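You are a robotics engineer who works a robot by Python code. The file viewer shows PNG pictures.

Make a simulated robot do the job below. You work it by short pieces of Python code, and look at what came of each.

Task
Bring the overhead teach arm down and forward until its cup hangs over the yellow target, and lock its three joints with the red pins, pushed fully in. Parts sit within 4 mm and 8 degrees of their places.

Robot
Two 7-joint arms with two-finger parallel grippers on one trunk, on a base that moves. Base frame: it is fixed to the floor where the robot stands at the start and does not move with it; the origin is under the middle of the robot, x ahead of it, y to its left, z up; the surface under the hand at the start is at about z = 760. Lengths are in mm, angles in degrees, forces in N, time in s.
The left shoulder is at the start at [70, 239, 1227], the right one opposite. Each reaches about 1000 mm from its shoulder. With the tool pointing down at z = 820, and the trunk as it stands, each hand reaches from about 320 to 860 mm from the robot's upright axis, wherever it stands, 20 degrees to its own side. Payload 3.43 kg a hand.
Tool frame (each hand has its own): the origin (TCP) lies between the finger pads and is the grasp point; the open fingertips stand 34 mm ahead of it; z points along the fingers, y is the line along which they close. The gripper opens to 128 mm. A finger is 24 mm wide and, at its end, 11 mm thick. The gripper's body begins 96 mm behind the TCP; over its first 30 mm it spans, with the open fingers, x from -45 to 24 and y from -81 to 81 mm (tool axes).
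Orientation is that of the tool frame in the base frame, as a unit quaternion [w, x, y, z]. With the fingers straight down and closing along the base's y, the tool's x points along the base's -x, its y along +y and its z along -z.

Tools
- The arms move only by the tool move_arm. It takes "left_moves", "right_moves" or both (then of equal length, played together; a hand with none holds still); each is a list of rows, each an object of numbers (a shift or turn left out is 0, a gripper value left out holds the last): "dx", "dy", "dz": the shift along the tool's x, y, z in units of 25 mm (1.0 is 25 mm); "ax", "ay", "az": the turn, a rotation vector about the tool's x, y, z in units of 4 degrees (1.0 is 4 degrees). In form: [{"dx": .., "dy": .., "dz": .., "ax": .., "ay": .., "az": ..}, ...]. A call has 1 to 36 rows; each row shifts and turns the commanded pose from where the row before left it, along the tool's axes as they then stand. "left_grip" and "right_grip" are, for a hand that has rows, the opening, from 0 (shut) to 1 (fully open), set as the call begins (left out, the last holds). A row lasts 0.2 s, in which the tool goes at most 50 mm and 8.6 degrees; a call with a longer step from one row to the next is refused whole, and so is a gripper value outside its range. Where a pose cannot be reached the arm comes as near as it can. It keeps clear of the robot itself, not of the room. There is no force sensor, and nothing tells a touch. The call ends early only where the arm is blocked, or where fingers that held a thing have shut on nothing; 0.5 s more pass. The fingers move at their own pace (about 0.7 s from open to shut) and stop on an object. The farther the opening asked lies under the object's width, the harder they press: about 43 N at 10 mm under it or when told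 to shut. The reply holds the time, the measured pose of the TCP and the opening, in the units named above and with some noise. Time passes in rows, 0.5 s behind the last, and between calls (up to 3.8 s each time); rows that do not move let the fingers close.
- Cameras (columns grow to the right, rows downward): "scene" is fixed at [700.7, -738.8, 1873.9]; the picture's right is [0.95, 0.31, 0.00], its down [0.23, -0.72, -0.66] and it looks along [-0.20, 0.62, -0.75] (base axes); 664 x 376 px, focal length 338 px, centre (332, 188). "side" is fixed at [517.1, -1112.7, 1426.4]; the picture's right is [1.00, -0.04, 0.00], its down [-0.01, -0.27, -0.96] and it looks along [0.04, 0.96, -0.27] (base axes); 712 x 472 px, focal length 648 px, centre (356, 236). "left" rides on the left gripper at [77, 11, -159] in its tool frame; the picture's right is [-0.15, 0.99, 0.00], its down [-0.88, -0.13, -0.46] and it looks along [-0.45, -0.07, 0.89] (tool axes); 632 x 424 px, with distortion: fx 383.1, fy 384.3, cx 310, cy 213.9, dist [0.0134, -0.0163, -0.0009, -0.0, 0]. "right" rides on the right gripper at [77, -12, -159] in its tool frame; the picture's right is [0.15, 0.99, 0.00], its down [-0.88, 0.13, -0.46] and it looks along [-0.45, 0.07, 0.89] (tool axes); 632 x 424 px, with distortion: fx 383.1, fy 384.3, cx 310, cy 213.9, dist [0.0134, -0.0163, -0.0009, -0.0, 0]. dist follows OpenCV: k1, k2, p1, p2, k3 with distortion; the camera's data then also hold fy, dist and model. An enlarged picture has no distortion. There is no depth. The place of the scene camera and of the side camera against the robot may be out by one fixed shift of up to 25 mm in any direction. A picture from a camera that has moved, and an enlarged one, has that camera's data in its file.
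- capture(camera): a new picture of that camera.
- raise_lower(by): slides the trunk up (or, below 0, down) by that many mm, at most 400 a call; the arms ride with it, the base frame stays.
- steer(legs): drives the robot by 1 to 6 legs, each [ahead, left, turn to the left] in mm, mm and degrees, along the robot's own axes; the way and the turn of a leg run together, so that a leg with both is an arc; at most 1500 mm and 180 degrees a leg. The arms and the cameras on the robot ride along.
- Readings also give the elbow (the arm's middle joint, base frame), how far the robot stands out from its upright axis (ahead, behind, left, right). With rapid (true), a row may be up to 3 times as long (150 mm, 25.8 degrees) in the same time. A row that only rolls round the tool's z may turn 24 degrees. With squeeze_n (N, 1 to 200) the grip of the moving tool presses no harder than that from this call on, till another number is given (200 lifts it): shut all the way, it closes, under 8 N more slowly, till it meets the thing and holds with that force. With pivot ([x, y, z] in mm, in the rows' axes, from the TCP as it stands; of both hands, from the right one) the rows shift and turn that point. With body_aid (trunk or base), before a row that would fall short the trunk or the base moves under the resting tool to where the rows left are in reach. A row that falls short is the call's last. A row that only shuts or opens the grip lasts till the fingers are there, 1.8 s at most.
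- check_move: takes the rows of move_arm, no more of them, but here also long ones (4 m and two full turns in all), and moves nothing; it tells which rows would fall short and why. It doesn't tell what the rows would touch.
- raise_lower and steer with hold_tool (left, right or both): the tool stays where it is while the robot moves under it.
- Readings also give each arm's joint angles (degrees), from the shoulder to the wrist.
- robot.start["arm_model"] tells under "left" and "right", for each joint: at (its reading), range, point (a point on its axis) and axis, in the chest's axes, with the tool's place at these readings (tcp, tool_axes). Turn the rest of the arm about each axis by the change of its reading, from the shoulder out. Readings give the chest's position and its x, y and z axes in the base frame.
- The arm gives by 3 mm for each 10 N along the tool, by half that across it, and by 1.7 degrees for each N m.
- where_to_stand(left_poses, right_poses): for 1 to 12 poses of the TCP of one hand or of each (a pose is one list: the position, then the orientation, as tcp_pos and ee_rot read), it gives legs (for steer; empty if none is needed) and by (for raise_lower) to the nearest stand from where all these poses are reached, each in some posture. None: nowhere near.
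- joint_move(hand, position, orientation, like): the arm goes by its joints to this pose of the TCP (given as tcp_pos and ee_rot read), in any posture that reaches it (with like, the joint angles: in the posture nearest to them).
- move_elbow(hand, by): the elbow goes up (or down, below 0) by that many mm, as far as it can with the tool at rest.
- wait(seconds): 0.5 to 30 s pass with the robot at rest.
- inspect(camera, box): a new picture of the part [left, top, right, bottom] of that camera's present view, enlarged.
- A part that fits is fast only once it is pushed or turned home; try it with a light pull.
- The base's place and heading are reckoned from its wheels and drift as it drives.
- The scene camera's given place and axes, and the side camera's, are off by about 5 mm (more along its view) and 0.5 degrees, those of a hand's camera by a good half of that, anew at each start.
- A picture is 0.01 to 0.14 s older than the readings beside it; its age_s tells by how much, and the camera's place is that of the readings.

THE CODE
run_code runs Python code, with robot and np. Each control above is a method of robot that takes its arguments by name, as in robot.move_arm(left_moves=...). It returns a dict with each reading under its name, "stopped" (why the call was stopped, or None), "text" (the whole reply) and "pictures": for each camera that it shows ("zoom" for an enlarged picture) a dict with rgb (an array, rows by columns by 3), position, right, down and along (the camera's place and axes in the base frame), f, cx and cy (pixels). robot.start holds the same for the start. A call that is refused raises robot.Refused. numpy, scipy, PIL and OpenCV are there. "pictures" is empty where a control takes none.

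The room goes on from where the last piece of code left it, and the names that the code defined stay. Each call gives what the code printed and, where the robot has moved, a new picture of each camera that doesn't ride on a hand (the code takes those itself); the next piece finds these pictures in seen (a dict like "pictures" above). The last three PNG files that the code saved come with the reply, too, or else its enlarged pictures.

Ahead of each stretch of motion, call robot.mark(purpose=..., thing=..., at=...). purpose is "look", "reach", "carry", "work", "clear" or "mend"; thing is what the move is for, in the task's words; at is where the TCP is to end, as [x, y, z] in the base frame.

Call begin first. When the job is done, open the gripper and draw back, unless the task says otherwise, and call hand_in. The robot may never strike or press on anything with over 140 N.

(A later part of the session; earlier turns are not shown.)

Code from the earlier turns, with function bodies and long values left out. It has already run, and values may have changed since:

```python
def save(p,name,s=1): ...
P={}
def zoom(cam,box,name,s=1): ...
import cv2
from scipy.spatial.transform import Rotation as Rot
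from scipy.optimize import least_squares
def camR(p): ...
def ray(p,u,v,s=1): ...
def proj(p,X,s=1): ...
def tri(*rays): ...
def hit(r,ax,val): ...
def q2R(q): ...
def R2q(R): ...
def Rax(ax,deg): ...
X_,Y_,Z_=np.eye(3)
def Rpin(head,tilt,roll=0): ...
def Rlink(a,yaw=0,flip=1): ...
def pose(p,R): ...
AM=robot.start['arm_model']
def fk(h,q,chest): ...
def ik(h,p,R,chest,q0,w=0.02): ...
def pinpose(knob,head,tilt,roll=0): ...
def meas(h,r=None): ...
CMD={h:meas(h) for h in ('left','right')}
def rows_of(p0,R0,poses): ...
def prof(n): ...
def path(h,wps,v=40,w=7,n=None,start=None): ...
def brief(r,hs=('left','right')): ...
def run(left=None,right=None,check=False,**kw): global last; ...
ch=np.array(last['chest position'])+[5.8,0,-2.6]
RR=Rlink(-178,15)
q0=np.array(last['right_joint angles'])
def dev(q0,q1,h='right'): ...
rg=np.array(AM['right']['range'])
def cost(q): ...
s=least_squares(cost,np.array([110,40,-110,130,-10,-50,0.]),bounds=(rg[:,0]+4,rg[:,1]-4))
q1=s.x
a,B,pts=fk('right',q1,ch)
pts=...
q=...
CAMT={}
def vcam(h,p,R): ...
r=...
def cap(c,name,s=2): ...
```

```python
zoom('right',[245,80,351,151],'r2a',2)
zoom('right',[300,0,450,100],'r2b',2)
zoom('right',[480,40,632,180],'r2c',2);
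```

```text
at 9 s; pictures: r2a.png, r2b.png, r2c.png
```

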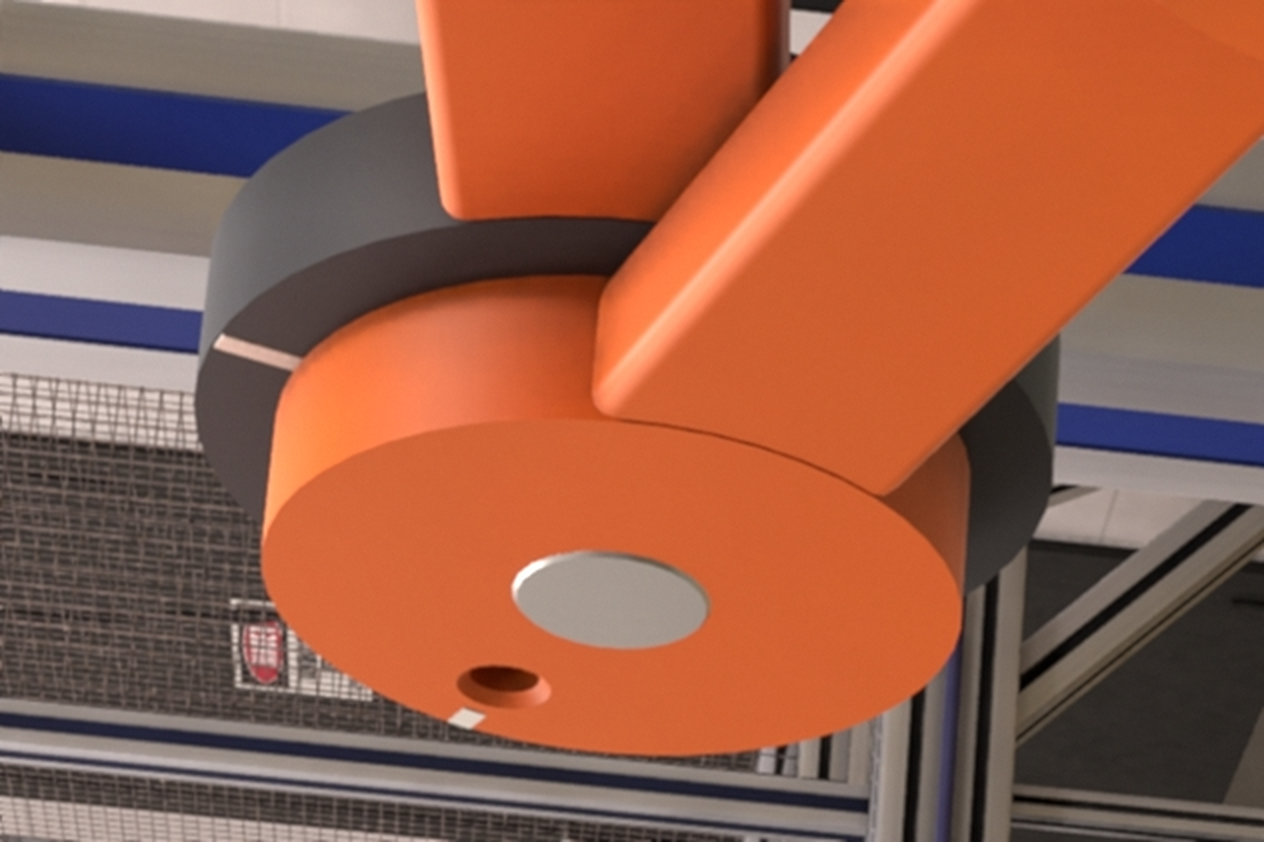

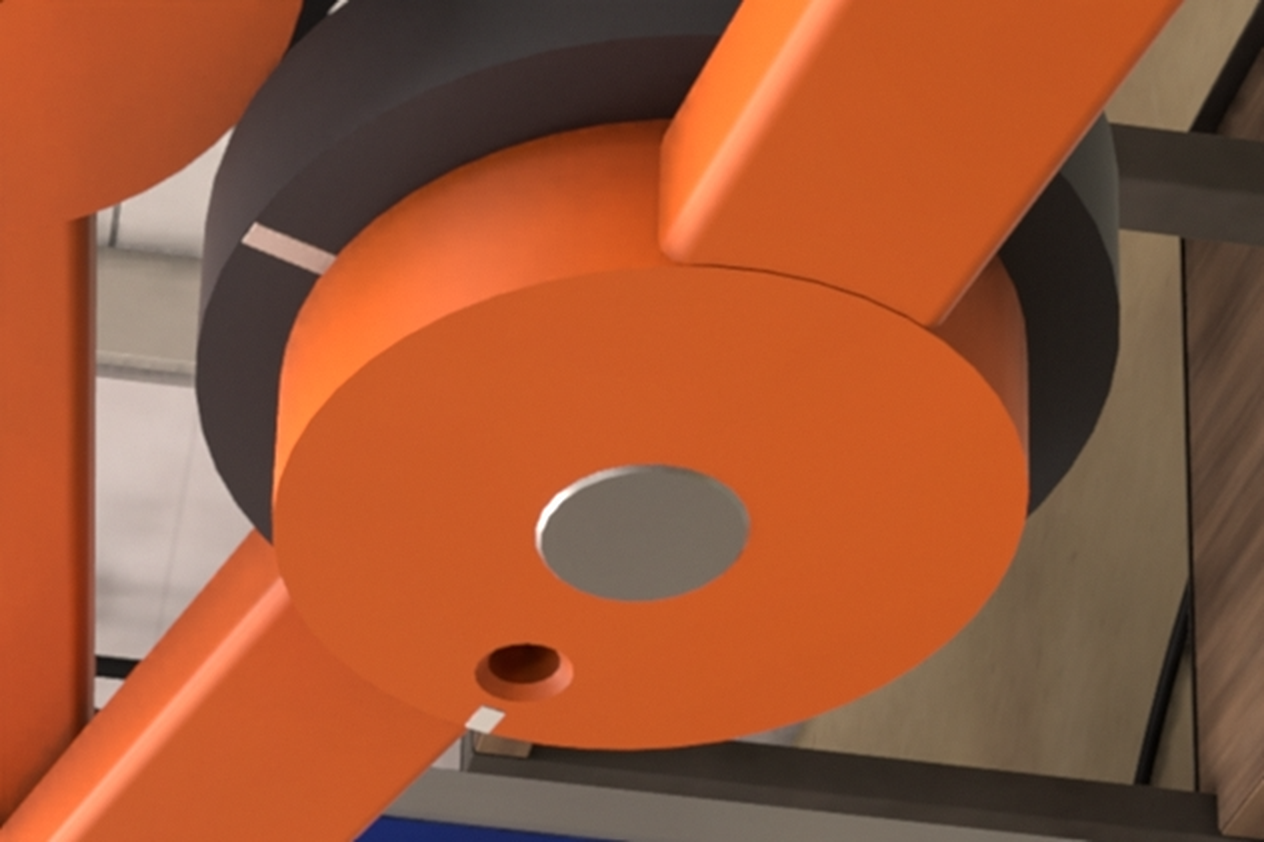

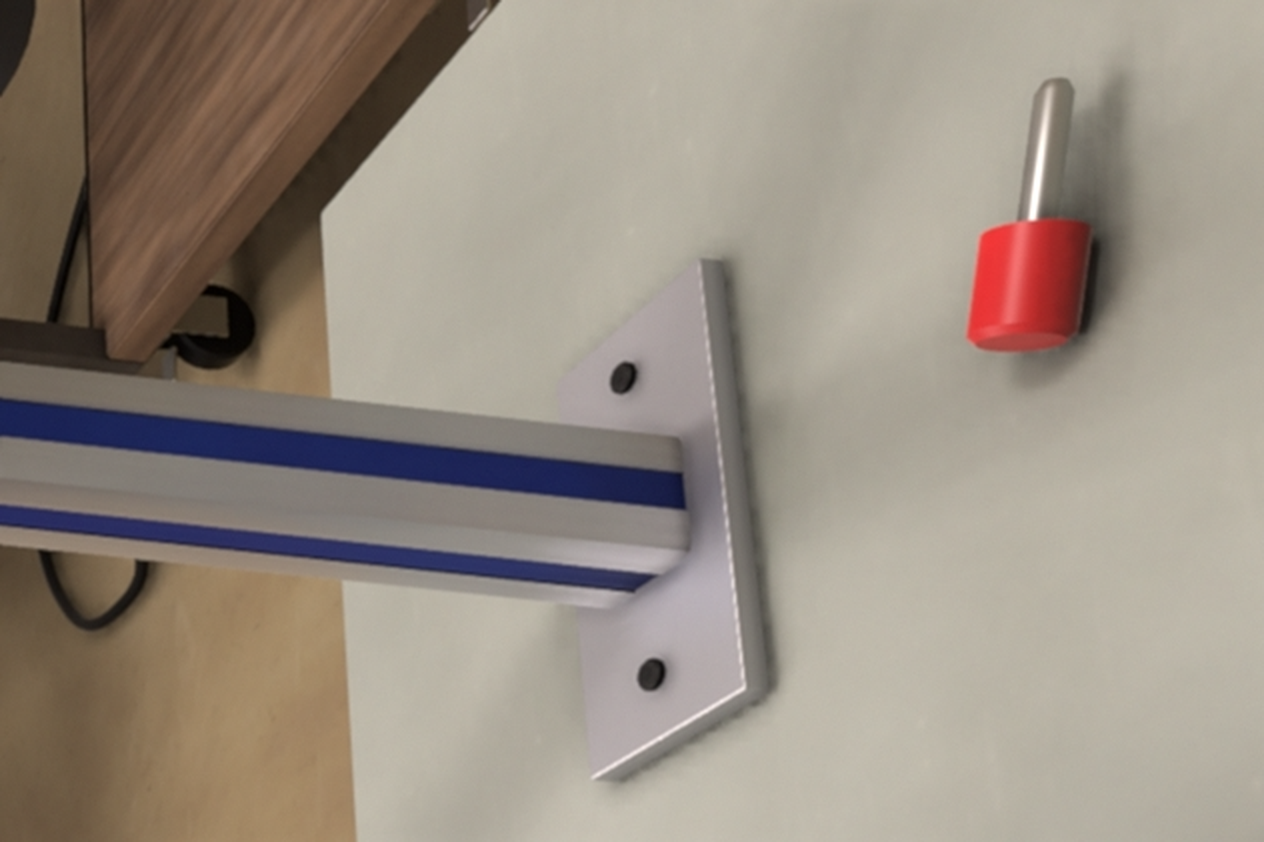

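```python
pr=path('right',[([305,-88,1156],Rlink(-178,10))],v=35,w=7)
run(right=pr,check=True)
run(right=pr)
cap('right','right3');
```

```text
9 rows: every row is in reach
t 11.4 stopped None chest [-328.9, -92.3, 1224.9]
  right [ 304.7  -88.2 1154.8] err [-0.3 -0.2 -1.2] [0.   0.11 0.15] gap 127.9 q [102.1, 16.6, -115.9, 129.5, -0.5, -100.3, 27.1] elb [151.7, -428.9, 1300.2]
at 11 s; pictures: scene, side, right3.png
```

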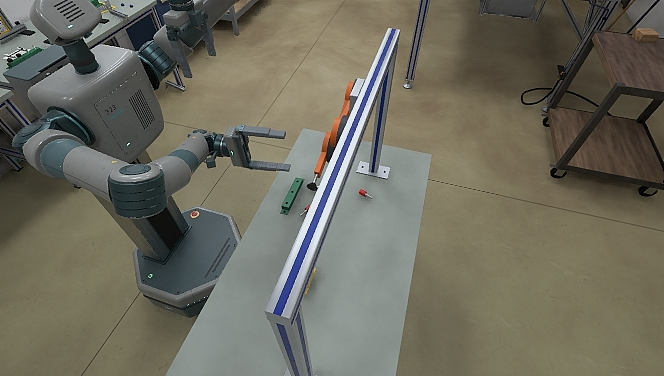

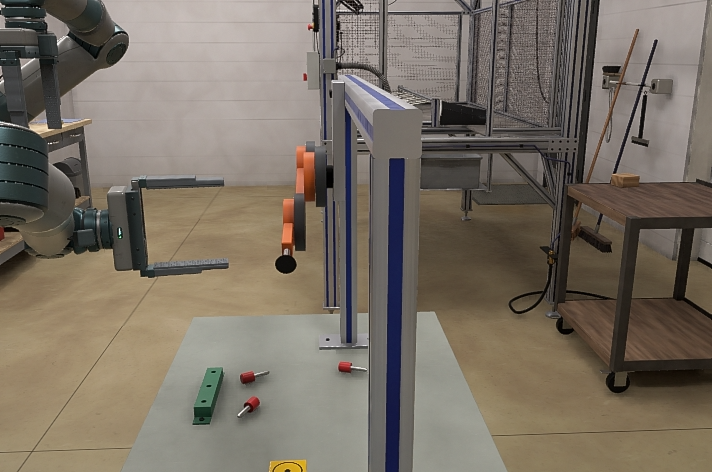

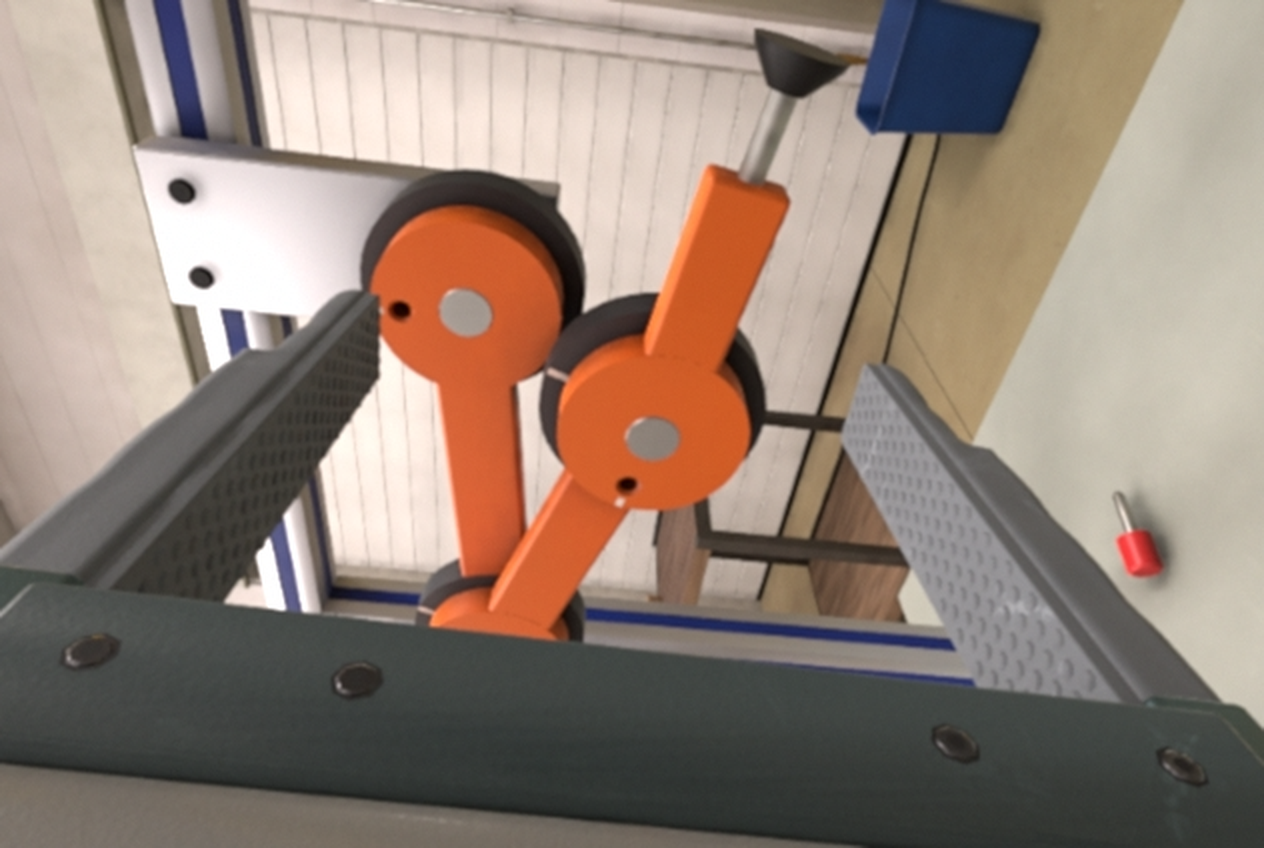

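```python
zoom('right',[170,80,310,205],'r3a',2)
zoom('right',[260,140,395,265],'r3b',2)
zoom('right',[310,5,450,125],'r3c',2);
```

```text
at 11 s; pictures: r3a.png, r3b.png, r3c.png
```

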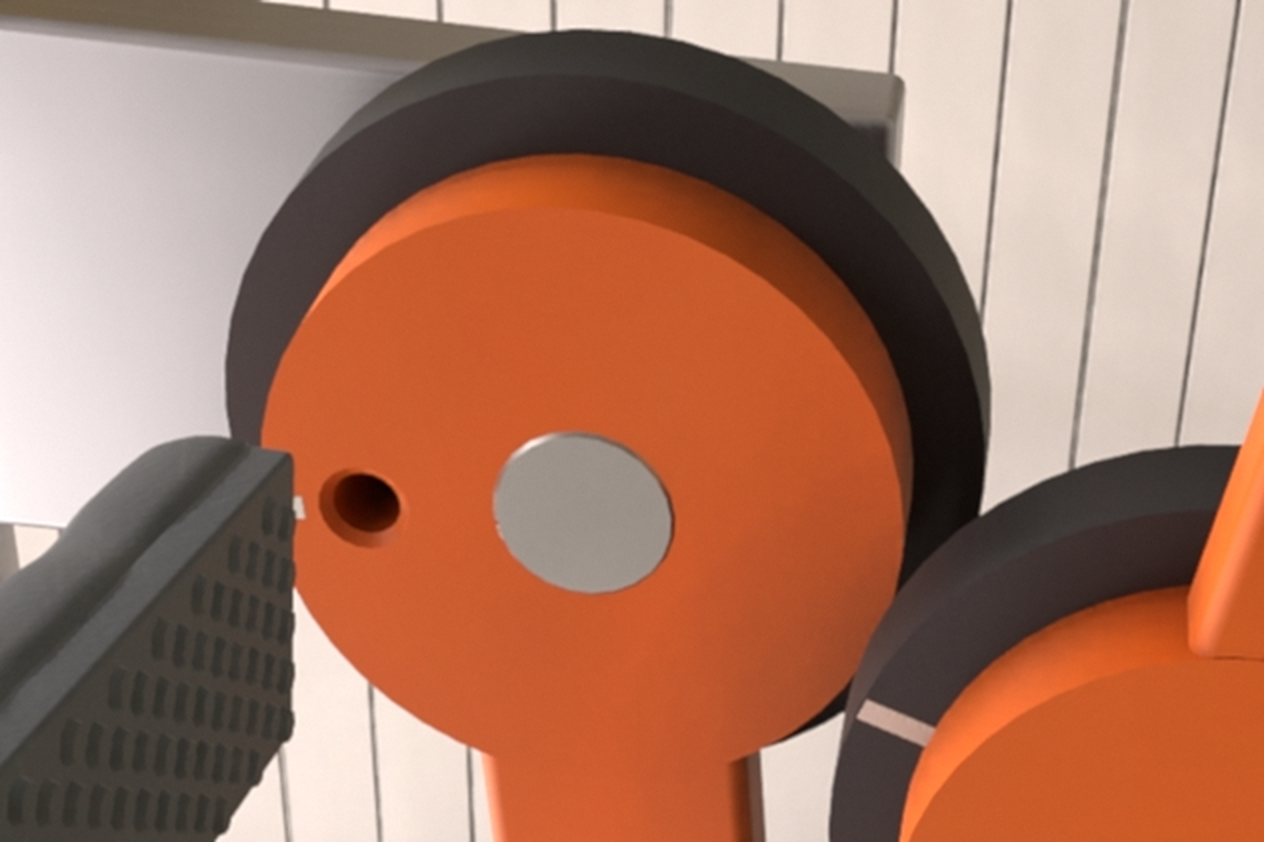

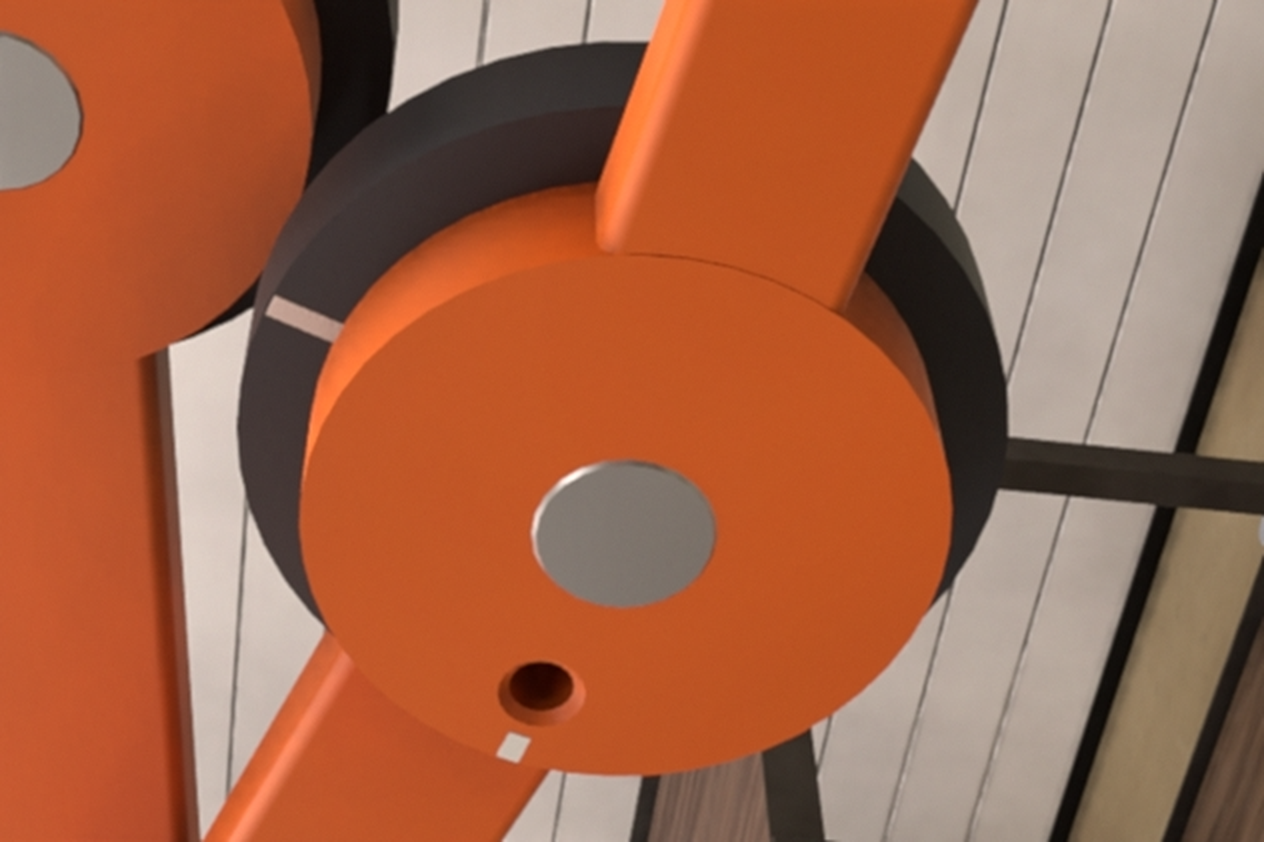

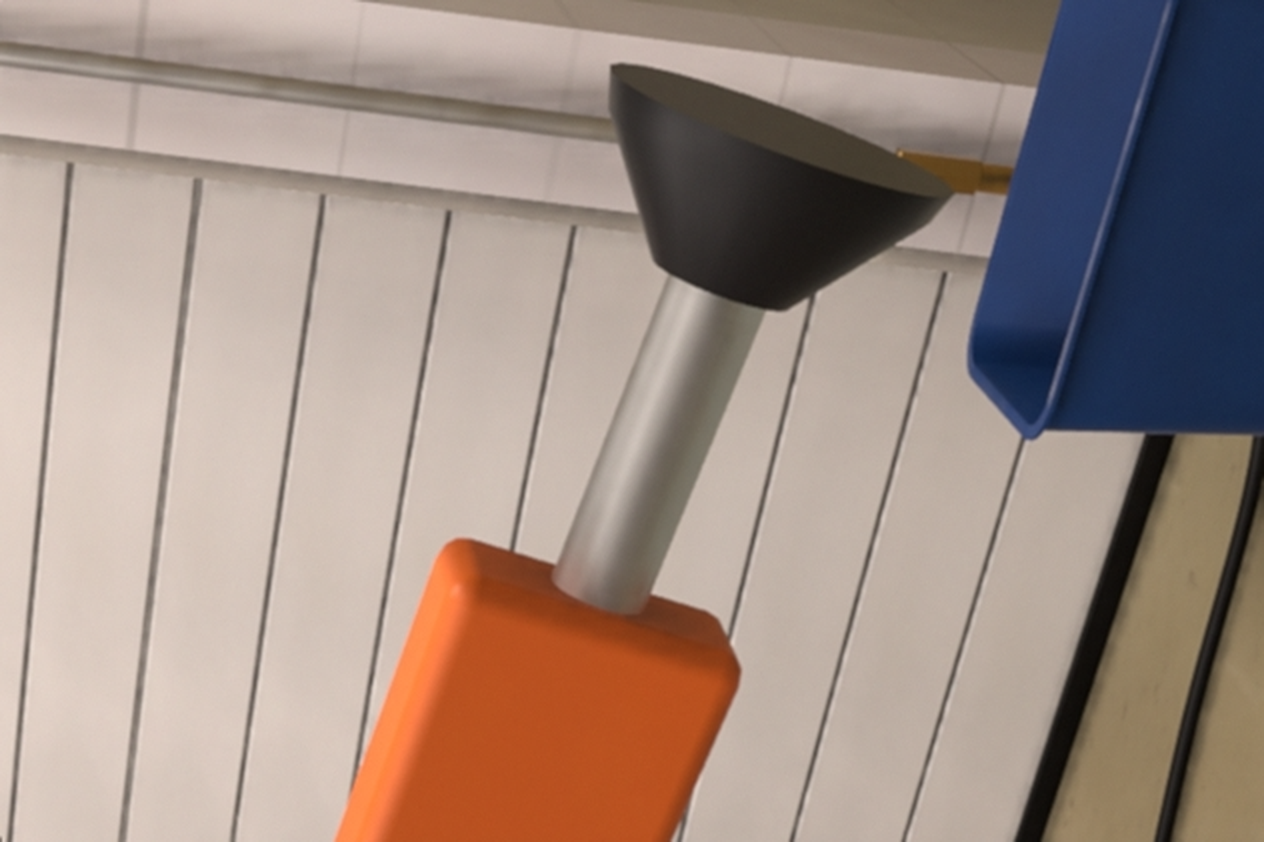

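```python
zoom('right',[195,250,310,330],'r3d',2)
zoom('right',[520,235,626,306],'r3e',2)
zoom('left',[160,180,470,330],'l1a',2);
```

```text
at 11 s; pictures: r3d.png, r3e.png, l1a.png
```

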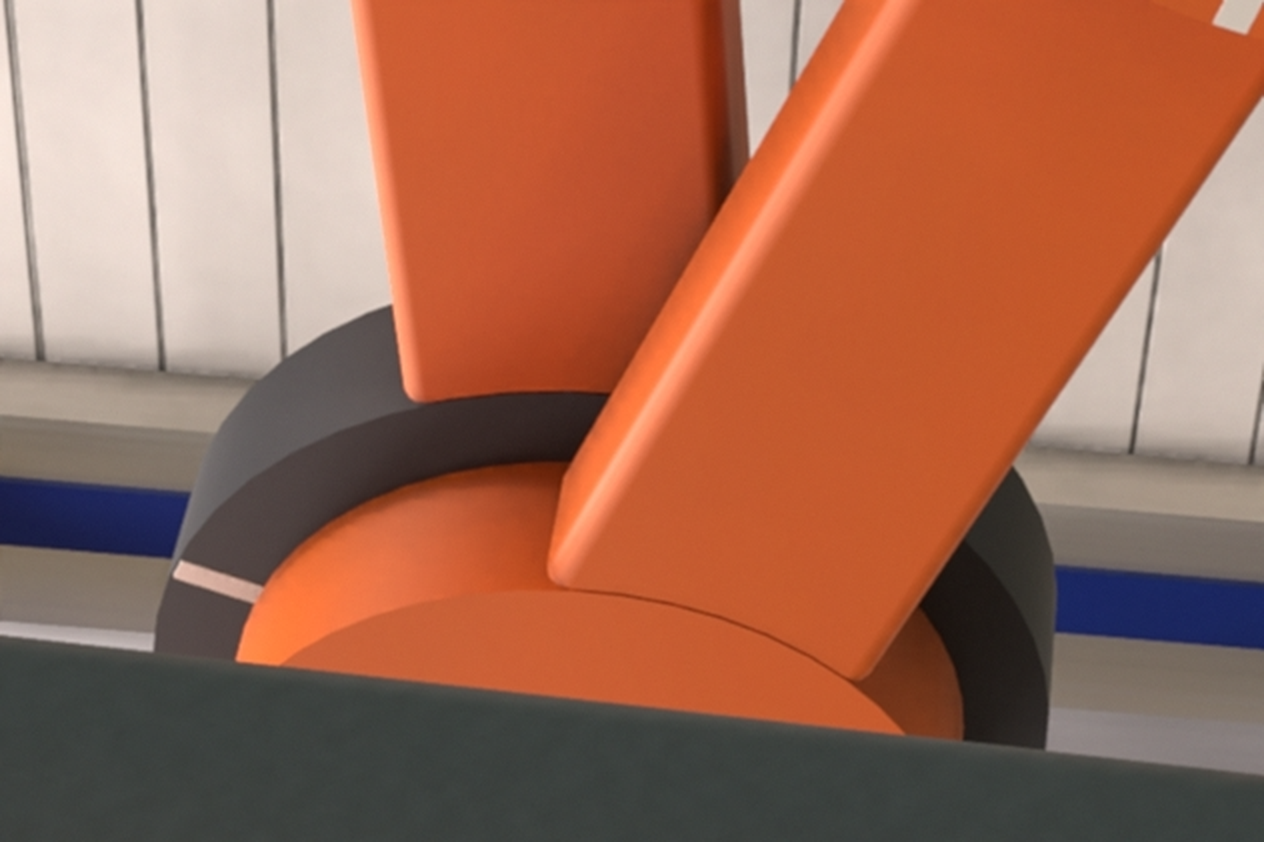

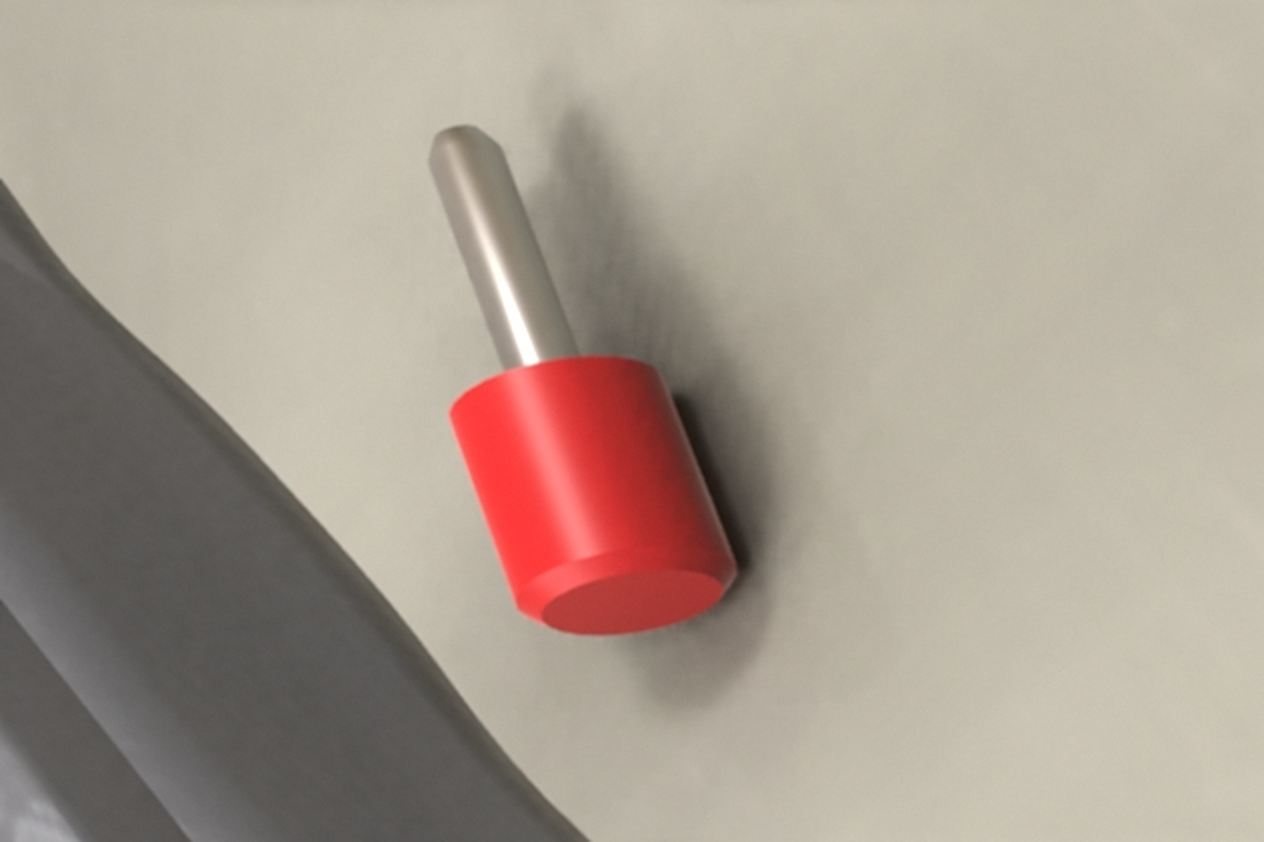

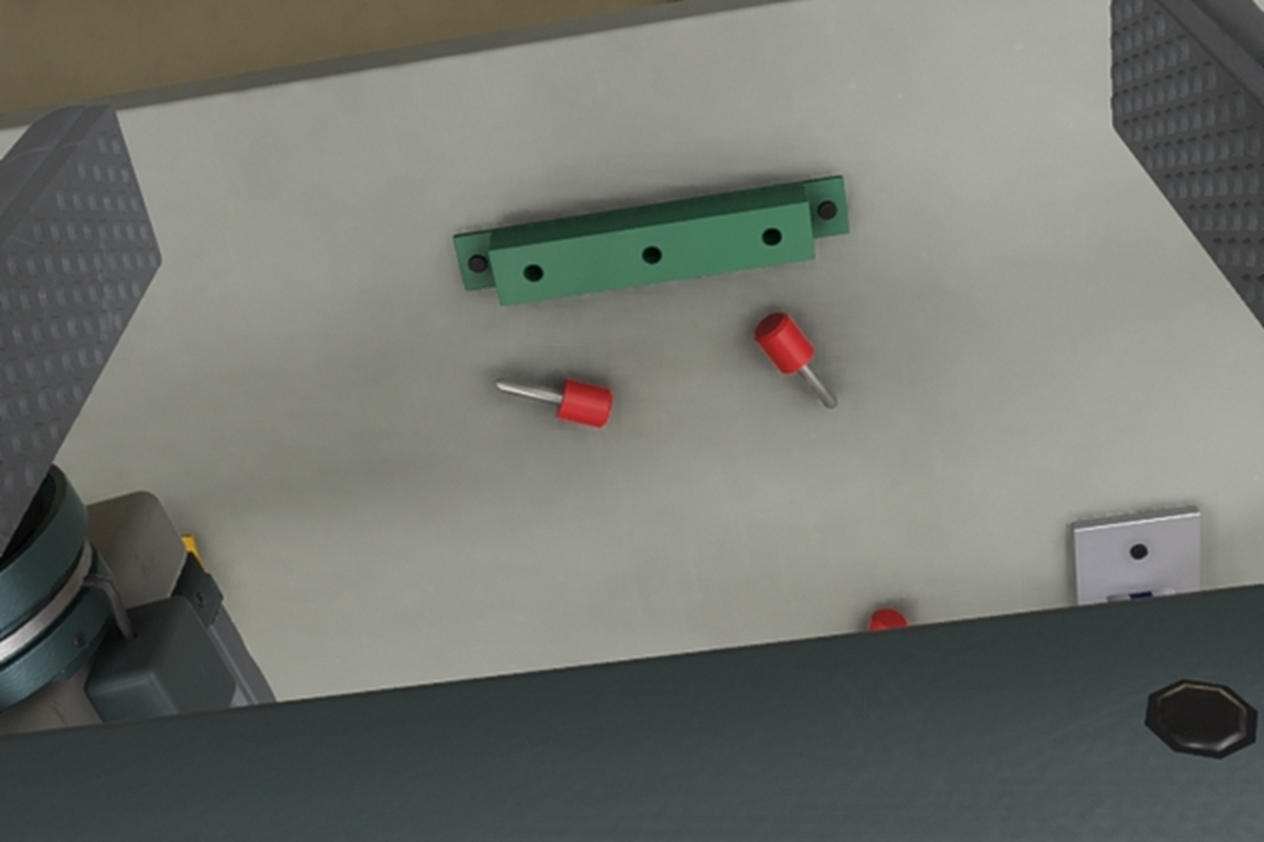

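```python
PAR={}; PRI={}
def par(n,v,s=None):
    PAR[n]=np.atleast_1d(np.array(v,float)).copy()
    if s is not None: PRI[n]=(PAR[n].copy(),np.ones(len(PAR[n]))*np.array(s,float))
VIEW={}
def view(names,cam,grp,ep=1):
    for n in names: VIEW[n]=(cam,grp,ep)
    if 'g_'+grp not in PAR: par('g_'+grp,np.zeros(6),[.4]*3+[.1]*3)
for c in ('left','right'): par('m_'+c,np.zeros(6),[2.5]*3+[.3]*3)
for c in ('side','scene'): par('m_'+c,np.zeros(6),[16]*3+[.5]*3)
par('odo',[0,0,0],[15,15,.6])
view(['left0','lz0','lz1','lz2','lz3'],'left','l0',0); view(['right0','rz0','rz1'],'right','r0',0)
view(['left1'],'left','l1'); view(['l1a'],'left','l1a'); view(['right1'],'right','r1')
view(['right2','r2a','r2b','r2c'],'right','r2'); view(['right3','r3a','r3b','r3c','r3d','r3e'],'right','r3')
view(['side0','sz0','sz1','sz2'],'side','s',0); view(['scene0','cz0','cz1'],'scene','c',0)
def rv(d): return cv2.Rodrigues(np.radians(np.array(d,float)))[0]
_cr={}
def camp(n,T=None):
    T=T or PAR; cam,grp,ep=VIEW[n]; p=P[n]
    if n not in _cr: _cr[n]=camR(p)
    R=_cr[n]; m=T['m_'+cam]+T['g_'+grp]
    o=p['position']+R@m[:3]; R=R@rv(m[3:])
    if ep==0: Q=rv([0,0,T['odo'][2]]); o=Q@o+[T['odo'][0],T['odo'][1],0]; R=Q@R
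    return o,R
def cc(n):
    o,R=camp(n); c=dict(P[n]); c['position']=o; c['right'],c['down'],c['along']=R.T; return c
def nrm(n,u,v):
    o,d=ray(n,u,v,2); c=camR(P[n]).T@d; return c/np.linalg.norm(c)
par('J1',[478,-23,1205]); par('yaw',[0],[5]); par('lay',[21],[2]); par('L',[222,200,155]); par('rh',[30]); par('rm',[41]); par('rs',[54]); par('Ro',[44]); par('Rg',[55])
par('a0',[-3,-164,-178]); par('lock',[-104,-79,93],[20,20,20]); par('h1',[90],[2])
def e2(a): a=np.radians(a); return np.array([0,np.cos(a),np.sin(a)])
def feat(name,st='a0',T=None):
    T=T or PAR
    if name in T and name!='J1': return T[name]
    a=T[st]; L=T['L']; k=int(name[1])-1; lay=T['lay'][0]
    J=[np.zeros(3),L[0]*e2(a[0])-lay*X_]; J.append(J[1]+L[1]*e2(a[1])-lay*X_)
    off=[T['h1'][0],180,180][k]; t=name[0]
    if t=='J': x=J[k]
    elif t=='C': x=J[k]-0.8*X_
    elif t=='H': x=J[k]+T['rh'][0]*e2(a[k]+off)
    elif t=='M': x=J[k]+T['rm'][0]*e2(a[k]+off)-0.2*X_
    elif t=='G': x=J[k]+lay*X_
    elif t=='S': x=J[k]+(lay-0.2)*X_+T['rs'][0]*e2((a[k-1] if k else 0)+T['lock'][k]+off)
    elif t=='U': x=J[2]+L[2]*e2(a[2])+10*X_
    return T['J1']+rv([0,0,T['yaw'][0]])@x
OBS=[]; CIR=[]
def ob(name,st,**kw):
    for n,uv in kw.items(): OBS.append((name,st,n,nrm(n,*uv[:2]),(uv[2] if len(uv)>2 else 1.5)/2/P[n]['f']+2e-4))
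def cir(name,st,rad,n,pts):
    for uv in pts: CIR.append((name,st,rad,n,nrm(n,*uv)))
ob('C1','a0',r3a=(584,514)); ob('C2','a0',r2a=(611,601),lz0=(934,425),lz3=(381,671)); ob('C3','a0',r2b=(644,536),r3b=(625,536),rz0=(606,149))
ob('H1','a0',r3a=(365,507)); ob('H2','a0',r2a=(504,686),lz0=(1063,443),lz3=(534,693)); ob('H3','a0',r2b=(524,672),r3b=(542,692),lz0=(286,315),rz0=(722,173))
ob('M2','a0',r2a=(466,719),lz0=(1111,448),lz3=(591,699)); ob('M3','a0',r2b=(485,720),r3b=(513,747),lz0=(319,313),rz0=(765,181,3))
ob('S2','a0',r2a=(219,342),r3d=(178,570)); ob('S3','a0',r2b=(249,233),r3b=(271,306),r3a=(863,709),rz0=(587,285))
ob('U3','a0',r3c=(782,130,3),rz1=(763,634,3),sz2=(571,842,2))
cir('J1','a0','Ro','r3a',[(560,208),(262,440),(905,520),(400,710),(830,702),(780,285),(350,280)])
cir('J2','a0','Ro','r2a',[(261,560),(560,420),(962,620),(660,756),(360,667)])
cir('J2','a0','Ro','lz0',[(940,323),(1130,430),(930,553),(820,354)])
cir('J3','a0','Ro','r2b',[(273,520),(690,264),(1029,490),(630,749),(900,675)])
cir('J3','a0','Ro','r3b',[(300,510),(640,254),(952,520),(630,775),(850,702)])
cir('J3','a0','Ro','lz0',[(280,236),(350,280)]); cir('J3','a0','Ro','rz0',[(510,100),(720,211)])
cir('G1','a0','Rg','r3a',[(580,74),(226,370)]); cir('G3','a0','Rg','r3b',[(237,425),(600,106)]); cir('G3','a0','Rg','r2b',[(196,370),(700,35)]); cir('G2','a0','Rg','r2a',[(540,217)])
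def pt(name,x0,**kw):
    if name not in PAR: par(name,x0)
    ob(name,None,**kw)
pt('tgt',[450,-278,825],left0=(163,366),rz1=(262,283),left1=(365,626),right1=(548,498),sz1=(765,936,4))
pt('b1',[508,300,770],lz3=(500,130),rz0=(835,131),cz0=(769,502),l1a=(1138,551),r2c=(650,674))
pt('b2',[608,300,770],r2c=(622,377),cz0=(873,525))
pt('k1',[270,-6,787],lz1=(213,76),sz1=(169,441),l1a=(533,273),right1=(834,367),cz0=(413,671))
pt('k2',[270,54,787],lz1=(528,18),sz1=(205,331),l1a=(652,255),cz0=(439,620))
pt('k3',[270,114,787],left0=(547,81),sz1=(238,231),l1a=(772,236),right1=(947,380),right0=(976,9),cz0=(464,570))
pt('tb',[450,-240,765],rz1=(427,272),left0=(231,338),left1=(412,589),right1=(587,476))
EXTRA=[]
def solve(free=None,verbose=True):
    keys=free or list(PAR); sz=np.cumsum([0]+[len(PAR[k]) for k in keys])
    def unpack(x):
        T=dict(PAR); T.update({k:x[sz[i]:sz[i+1]] for i,k in enumerate(keys)}); return T
    def f(x):
        T=unpack(x); C={}; F={}; out=[]
        def gc(n):
            if n not in C: C[n]=camp(n,T)
            return C[n]
        def gf(name,st):
            if (name,st) not in F: F[name,st]=feat(name,st,T)
            return F[name,st]
        for name,st,n,d,s in OBS:
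            o,R=gc(n); c=(gf(name,st)-o)@R; out.append((c[:2]/c[2]-d[:2]/d[2])/s)
        ax=rv([0,0,T['yaw'][0]])[:,0]
        for name,st,rad,n,d in CIR:
            o,R=gc(n); D=R@d; J=gf(name,st); x_=o+D*((J-o)@ax)/(D@ax); out.append([(np.linalg.norm(x_-J)-T[rad][0])/0.4])
        for g in EXTRA: out.append(g(T,gc))
        for k,(m,s) in PRI.items(): out.append((T[k]-m)/s)
        return np.concatenate(out)
    s=least_squares(f,np.concatenate([PAR[k] for k in keys]),loss='soft_l1',f_scale=2,x_scale='jac',max_nfev=25)
    PAR.update(unpack(s.x)); cov=np.linalg.pinv(s.jac.T@s.jac); sd=np.sqrt(np.diag(cov))
    if verbose:
        for i,k in enumerate(keys):
            if verbose is True or k in verbose: print(k,PAR[k],'+-',sd[sz[i]:sz[i+1]])
    res=s.fun[:2*len(OBS)].reshape(-1,2); print('rms',np.sqrt((s.fun**2).mean()),'bad',[(o[0],o[2],r_.round(1)) for o,r_ in zip(OBS,res) if np.abs(r_).max()>2.5],[(c[0],c[3],round(r_,1)) for c,r_ in zip(CIR,s.fun[2*len(OBS):]) if abs(r_)>2.5])
import time; t0=time.time(); solve(); print(time.time()-t0)
```

```text
m_left [ 2.37 -0.03  2.87  0.01  0.07  0.65] +- [2.3  1.57 2.26 0.15 0.17 0.2 ]
m_right [ 1.54 -3.    4.81  0.17  0.27  0.48] +- [1.43 1.34 2.21 0.14 0.14 0.17]
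m_side [-0.03  7.39  5.43 -0.19  0.06  0.31] +- [4.69 6.02 9.79 0.32 0.25 0.28]
m_scene [ 0.92 19.02 11.13 -0.52  0.03  0.04] +- [ 9.99 11.73  9.46  0.46  0.38  0.31]
odo [-0.73 -0.82 -0.27] +- [1.88 2.1  0.19]
g_l0 [ 0.38 -0.13  0.06  0.13  0.03  0.04] +- [0.46 0.4  0.4  0.11 0.09 0.1 ]
g_r0 [-0.46 -0.17  0.05  0.13 -0.19 -0.06] +- [0.49 0.41 0.4  0.11 0.13 0.1 ]
g_l1 [-0.01  0.05 -0.02 -0.05 -0.02 -0.01] +- [0.4  0.4  0.4  0.09 0.08 0.1 ]
g_l1a [ 0.08  0.1   0.03 -0.13  0.04  0.06] +- [0.4  0.4  0.4  0.1  0.08 0.1 ]
g_r1 [-0.12  0.16  0.02 -0.19 -0.15  0.02] +- [0.4  0.41 0.4  0.12 0.11 0.1 ]
g_r2 [ 0.86 -4.53 -0.54  0.56  0.39  0.05] +- [0.66 2.18 0.5  0.22 0.23 0.1 ]
g_r3 [ 0.09 -1.08 -0.16  0.25  0.64 -0.04] +- [0.39 0.83 0.4  0.17 0.26 0.1 ]
g_s [-0.02  0.09  0.01 -0.09  0.03  0.03] +- [0.4  0.4  0.4  0.11 0.1  0.1 ]
g_c [ 0.01  0.01  0.01 -0.02  0.01  0.  ] +- [0.4 0.4 0.4 0.1 0.1 0.1]
J1 [ 474.73  -21.08 1212.27] +- [2.07 2.1  1.74]
yaw [0.01] +- [0.27]
lay [19.92] +- [0.27]
L [221.04 201.49 160.34] +- [1.25 1.06 1.  ]
rh [28.98] +- [0.24]
rm [39.29] +- [0.31]
rs [50.24] +- [0.42]
Ro [42.29] +- [0.26]
Rg [51.1] +- [0.4]
a0 [  -4.72 -160.33 -168.66] +- [0.19 0.19 0.47]
lock [-104.    -65.71   89.82] +- [20.    0.88  0.31]
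h1 [89.86] +- [0.68]
tgt [ 443.94 -277.71  814.34] +- [2.41 2.44 3.74]
b1 [510.09 302.45 758.84] +- [2.86 3.64 4.18]
b2 [609.16 300.14 760.2 ] +- [3.95 5.02 4.86]
k1 [269.72  -2.79 775.46] +- [1.84 2.42 3.57]
k2 [269.41  57.66 774.68] +- [1.85 2.54 3.63]
k3 [268.41 118.61 773.86] +- [1.91 2.76 3.75]
tb [ 443.33 -237.78  758.66] +- [2.48 2.5  4.62]
rms 1.8985477393938215 bad [('C2', 'r2a', array([-3.,  1.])), ('C3', 'r3b', array([-3.7, -0.3])), ('H2', 'r2a', array([4.6, 1.8])), ('H2', 'lz3', array([ 0.3, -2.7])), ('H3', 'r2b', array([4.3, 1.5])), ('H3', 'r3b', array([2.7, 0.4])), ('M2', 'r2a', array([8. , 1.7])), ('M2', 'lz0', array([ 0.1, -3.5])), ('M2', 'lz3', array([ 0.3, -4.1])), ('M3', 'r2b', array([6.5, 1.3])), ('M3', 'r3b', array([5.5, 0.2])), ('M3', 'lz0', array([ 2.8, -2.2])), ('S2', 'r3d', array([ 3. , -2.5])), ('U3', 'r3c', array([7.8, 1.2]))] [('J2', 'r2a', np.float64(-2.9)), ('J2', 'r2a', np.float64(2.6)), ('J2', 'r2a', np.float64(-9.8)), ('J2', 'lz0', np.float64(4.5)), ('J2', 'lz0', np.float64(3.8)), ('J3', 'r3b', np.float64(-3.1)), ('J3', 'r3b', np.float64(3.3)), ('J3', 'rz0', np.float64(-2.8)), ('G1', 'r3a', np.float64(2.5))]
3.3021955490112305
at 11 s; pictures: none, as the robot has not moved
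```

```python
del PAR['h1'],PRI['h1']; par('ho',[90,180,180],[20,20,20])
def feat(name,st='a0',T=None):
    T=T or PAR
    if name in T and name!='J1': return T[name]
    a=T[st]; L=T['L']; k=int(name[1])-1; lay=T['lay'][0]
    J=[np.zeros(3),L[0]*e2(a[0])-lay*X_]; J.append(J[1]+L[1]*e2(a[1])-lay*X_)
    off=T['ho'][k]; t=name[0]
    if t=='J': x=J[k]
    elif t=='C': x=J[k]-0.8*X_
    elif t=='H': x=J[k]+T['rh'][0]*e2(a[k]+off)
    elif t=='M': x=J[k]+T['rm'][0]*e2(a[k]+off)-0.2*X_
    elif t=='G': x=J[k]+lay*X_
    elif t=='S': x=J[k]+(lay-0.2)*X_+T['rs'][0]*e2((a[k-1] if k else 0)+T['lock'][k]+off)
    elif t=='U': x=J[2]+L[2]*e2(a[2])+9.5*X_
    return T['J1']+rv([0,0,T['yaw'][0]])@x
solve()
```

```text
m_left [ 0.73  0.19 -0.63  0.03  0.01  0.46] +- [1.94 1.32 1.74 0.13 0.14 0.16]
m_right [-1.38 -1.56 -3.04  0.12  0.25  0.07] +- [1.11 0.95 1.36 0.12 0.09 0.13]
m_side [ 0.9   5.38 -4.45  0.05  0.05  0.34] +- [4.08 5.28 8.26 0.3  0.23 0.26]
m_scene [ 0.56 15.85  9.02 -0.45 -0.05 -0.08] +- [ 9.91 11.14  8.84  0.44  0.38  0.3 ]
odo [-7.36 -1.28 -0.  ] +- [1.47 1.83 0.16]
g_l0 [ 0.03 -0.02  0.03  0.05  0.01  0.02] +- [0.4  0.39 0.4  0.09 0.08 0.09]
g_r0 [-0.02 -0.04  0.07  0.05 -0.02 -0.03] +- [0.4  0.39 0.4  0.09 0.09 0.09]
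g_l1 [-0.05  0.03 -0.02 -0.03 -0.05  0.  ] +- [0.4  0.4  0.4  0.08 0.08 0.1 ]
g_l1a [ 0.04 -0.   -0.03 -0.01  0.05  0.02] +- [0.39 0.39 0.4  0.08 0.08 0.1 ]
g_r1 [ 0.03  0.02 -0.02 -0.02  0.03  0.02] +- [0.4  0.4  0.4  0.09 0.08 0.1 ]
g_r2 [ 0.02 -0.14 -0.04  0.02  0.02  0.01] +- [0.36 0.4  0.38 0.08 0.08 0.08]
g_r3 [-0.06  0.12 -0.07 -0.05 -0.    0.01] +- [0.36 0.39 0.38 0.09 0.08 0.09]
g_s [ 0.    0.   -0.    0.    0.    0.01] +- [0.4 0.4 0.4 0.1 0.1 0.1]
g_c [ 0.    0.01  0.01 -0.02 -0.   -0.  ] +- [0.4 0.4 0.4 0.1 0.1 0.1]
J1 [ 465.24  -20.86 1219.75] +- [1.31 1.39 1.13]
yaw [0.96] +- [0.17]
lay [19.12] +- [0.21]
L [220.71 200.71 160.33] +- [1.02 0.88 0.82]
rh [29.08] +- [0.2]
rm [39.47] +- [0.26]
rs [51.7] +- [0.31]
Ro [42.15] +- [0.21]
Rg [52.11] +- [0.31]
a0 [  -4.94 -159.96 -169.86] +- [0.12 0.12 0.18]
lock [-104.    -70.82   84.56] +- [20.    0.73  0.45]
tgt [ 438.99 -278.27  821.63] +- [1.63 1.5  2.98]
b1 [498.01 299.91 769.25] +- [1.89 2.79 2.91]
b2 [598.8  301.85 768.93] +- [3.07 4.23 3.71]
k1 [262.3   -4.31 784.99] +- [1.11 1.68 2.65]
k2 [261.54  55.83 784.8 ] +- [1.11 1.81 2.7 ]
k3 [260.28 116.06 784.49] +- [1.17 2.03 2.8 ]
tb [ 438.08 -238.3   766.45] +- [1.74 1.55 3.84]
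ho [ 90.19 185.22 185.07] +- [0.71 0.42 0.34]
rms 0.6299099341474754 bad [] [('J2', 'r2a', np.float64(-6.8))]
at 11 s; pictures: none, as the robot has not moved
```

```python
del CIR[11]
PRI['L']=(np.array([220,200,160.]),np.ones(3)*.4)
solve(verbose=['J1','yaw','lay','L','a0','lock','tgt','ho','m_right','m_left','rh'])
def grasp3(a,rg_=88,dx=-4):
    T=dict(PAR); T['tmp']=np.array(a,float); Q=Rax(Z_,PAR['yaw'][0])
    return feat('J3','tmp',T)+Q@(rg_*e2(a[2])+dx*X_), Rlink(a[2],PAR['yaw'][0])
A0=PAR['a0'].copy(); A1=np.array([-105,-175.3,-90.4])
def aofs(s): return A0+(A1-A0)*s+np.array([0,-13,0])*np.sin(np.pi*s)
for s in np.r_[np.linspace(0,.8,9),.85,.9,.95,1]:
    a=aofs(s); T=dict(PAR); T['tmp']=a; U=feat('U3','tmp',T)
    print(round(s,2),a,np.diff(a),grasp3(a)[0],'cup',U,'low',round(U[2]-20*abs(np.cos(np.radians(a[2]))),1))
g,Rg=grasp3(A0)
pr=path('right',[(g-Rg[:,2]*52,Rg),(g,Rg)],v=28,w=6)
run(right=pr+[grasp3(aofs(s)) for s in np.linspace(0,1,13)[1:]],check=True);
```

```text
m_left [-0.17  0.67  0.12  0.05  0.03  0.49] +- [1.56 1.28 1.31 0.13 0.14 0.17]
m_right [-1.59 -1.76 -2.77  0.12  0.26  0.13] +- [1.1  0.91 1.23 0.11 0.09 0.13]
J1 [ 464.94  -21.35 1219.76] +- [1.01 1.29 1.12]
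yaw [0.99] +- [0.16]
lay [19.13] +- [0.19]
L [220.04 200.11 159.98] +- [0.3  0.3  0.32]
rh [28.97] +- [0.17]
a0 [  -4.9  -159.91 -169.8 ] +- [0.12 0.11 0.18]
lock [-104.    -70.59   84.58] +- [20.    0.73  0.44]
tgt [ 438.75 -278.35  821.74] +- [1.53 1.49 2.76]
ho [ 90.24 185.11 185.05] +- [0.7  0.41 0.34]
rms 0.45429145713807256 bad [] []
0.0 [  -4.9  -159.91 -169.8 ] [-155.01   -9.89] [ 423.65  -77.38 1116.65] cup [ 438.37 -147.98 1103.9 ] low 1084.2
0.1 [ -14.91 -165.47 -161.86] [-150.56    3.61] [ 423.81  -86.77 1085.53] cup [ 438.49 -154.93 1063.12] low 1044.1
0.2 [ -24.92 -170.63 -153.92] [-145.71   16.71] [ 424.02  -99.   1055.78] cup [ 438.64 -163.41 1024.14] low 1006.2
0.3 [ -34.93 -175.05 -145.98] [-140.12   29.07] [ 424.28 -113.97 1027.25] cup [ 438.81 -173.39  986.98] low 970.4
0.4 [ -44.94 -178.43 -138.04] [-133.49   40.39] [ 424.59 -131.78 1000.01] cup [ 439.01 -185.07  951.88] low 937.0
0.5 [ -54.95 -180.61 -130.1 ] [-125.66   50.51] [ 424.95 -152.48  974.42] cup [ 439.25 -198.6   919.37] low 906.5
0.6 [ -64.96 -181.51 -122.16] [-116.55   59.35] [ 425.35 -175.81  951.17] cup [ 439.51 -213.88  890.23] low 879.6
0.7 [ -74.97 -181.2  -114.22] [-106.23   66.98] [ 425.79 -201.16  931.18] cup [ 439.8  -230.45  865.54] low 857.3
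0.8 [ -84.98 -179.86 -106.28] [-94.88  73.58] [ 426.25 -227.58  915.61] cup [ 440.09 -247.52  846.52] low 840.9
0.85 [ -89.98 -178.89 -102.31] [-88.91  76.58] [ 426.48 -240.83  909.87] cup [ 440.24 -255.94  839.55] low 835.3
0.9 [ -94.99 -177.78  -98.34] [-82.79  79.44] [ 426.7  -253.91  905.72] cup [ 440.38 -264.12  834.5 ] low 831.6
0.95 [ -99.99 -176.56  -94.37] [-76.57  82.19] [ 426.92 -266.69  903.32] cup [ 440.52 -271.94  831.55] low 830.0
1.0 [-105.  -175.3  -90.4] [-70.3  84.9] [ 427.14 -279.05  902.82] cup [ 440.64 -279.31  830.84] low 830.7
19 rows: every row is in reach
at 11 s; pictures: scene, side
```

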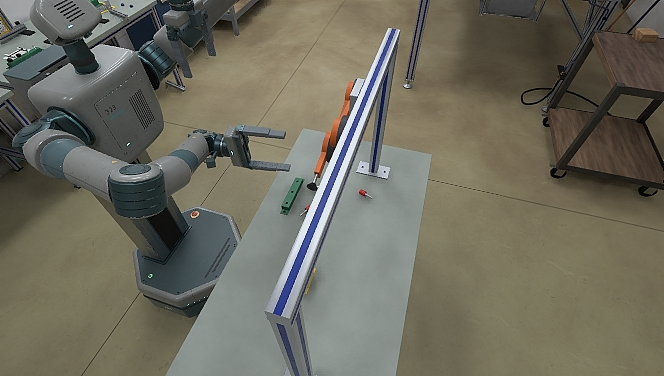

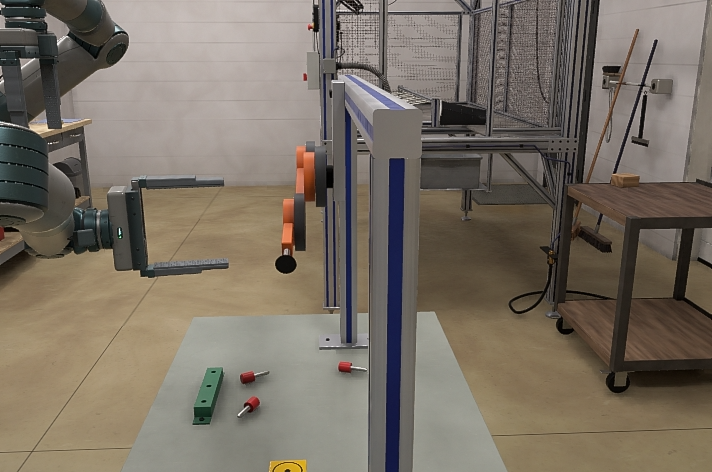

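```python
robot.mark(purpose='reach',thing='teach arm, last link by the cup',at=[float(x) for x in g])
run(right=pr,right_grip=0.52)
cap('right','right4'); zoom('side',[220,150,350,290],'sz3',2);
```

```text
t 13.3 stopped None chest [-328.6, -92.1, 1224.9]
  right [ 422.4  -76.9 1116.1] err [-1.25  0.48 -0.55] [-0.1   0.02  0.05] gap 67.3 q [95.1, 12.1, -113.6, 104.9, -0.7, -91.1, 33.2] elb [163.6, -391.1, 1252.0]
at 13 s; pictures: scene, side, right4.png, sz3.png
```

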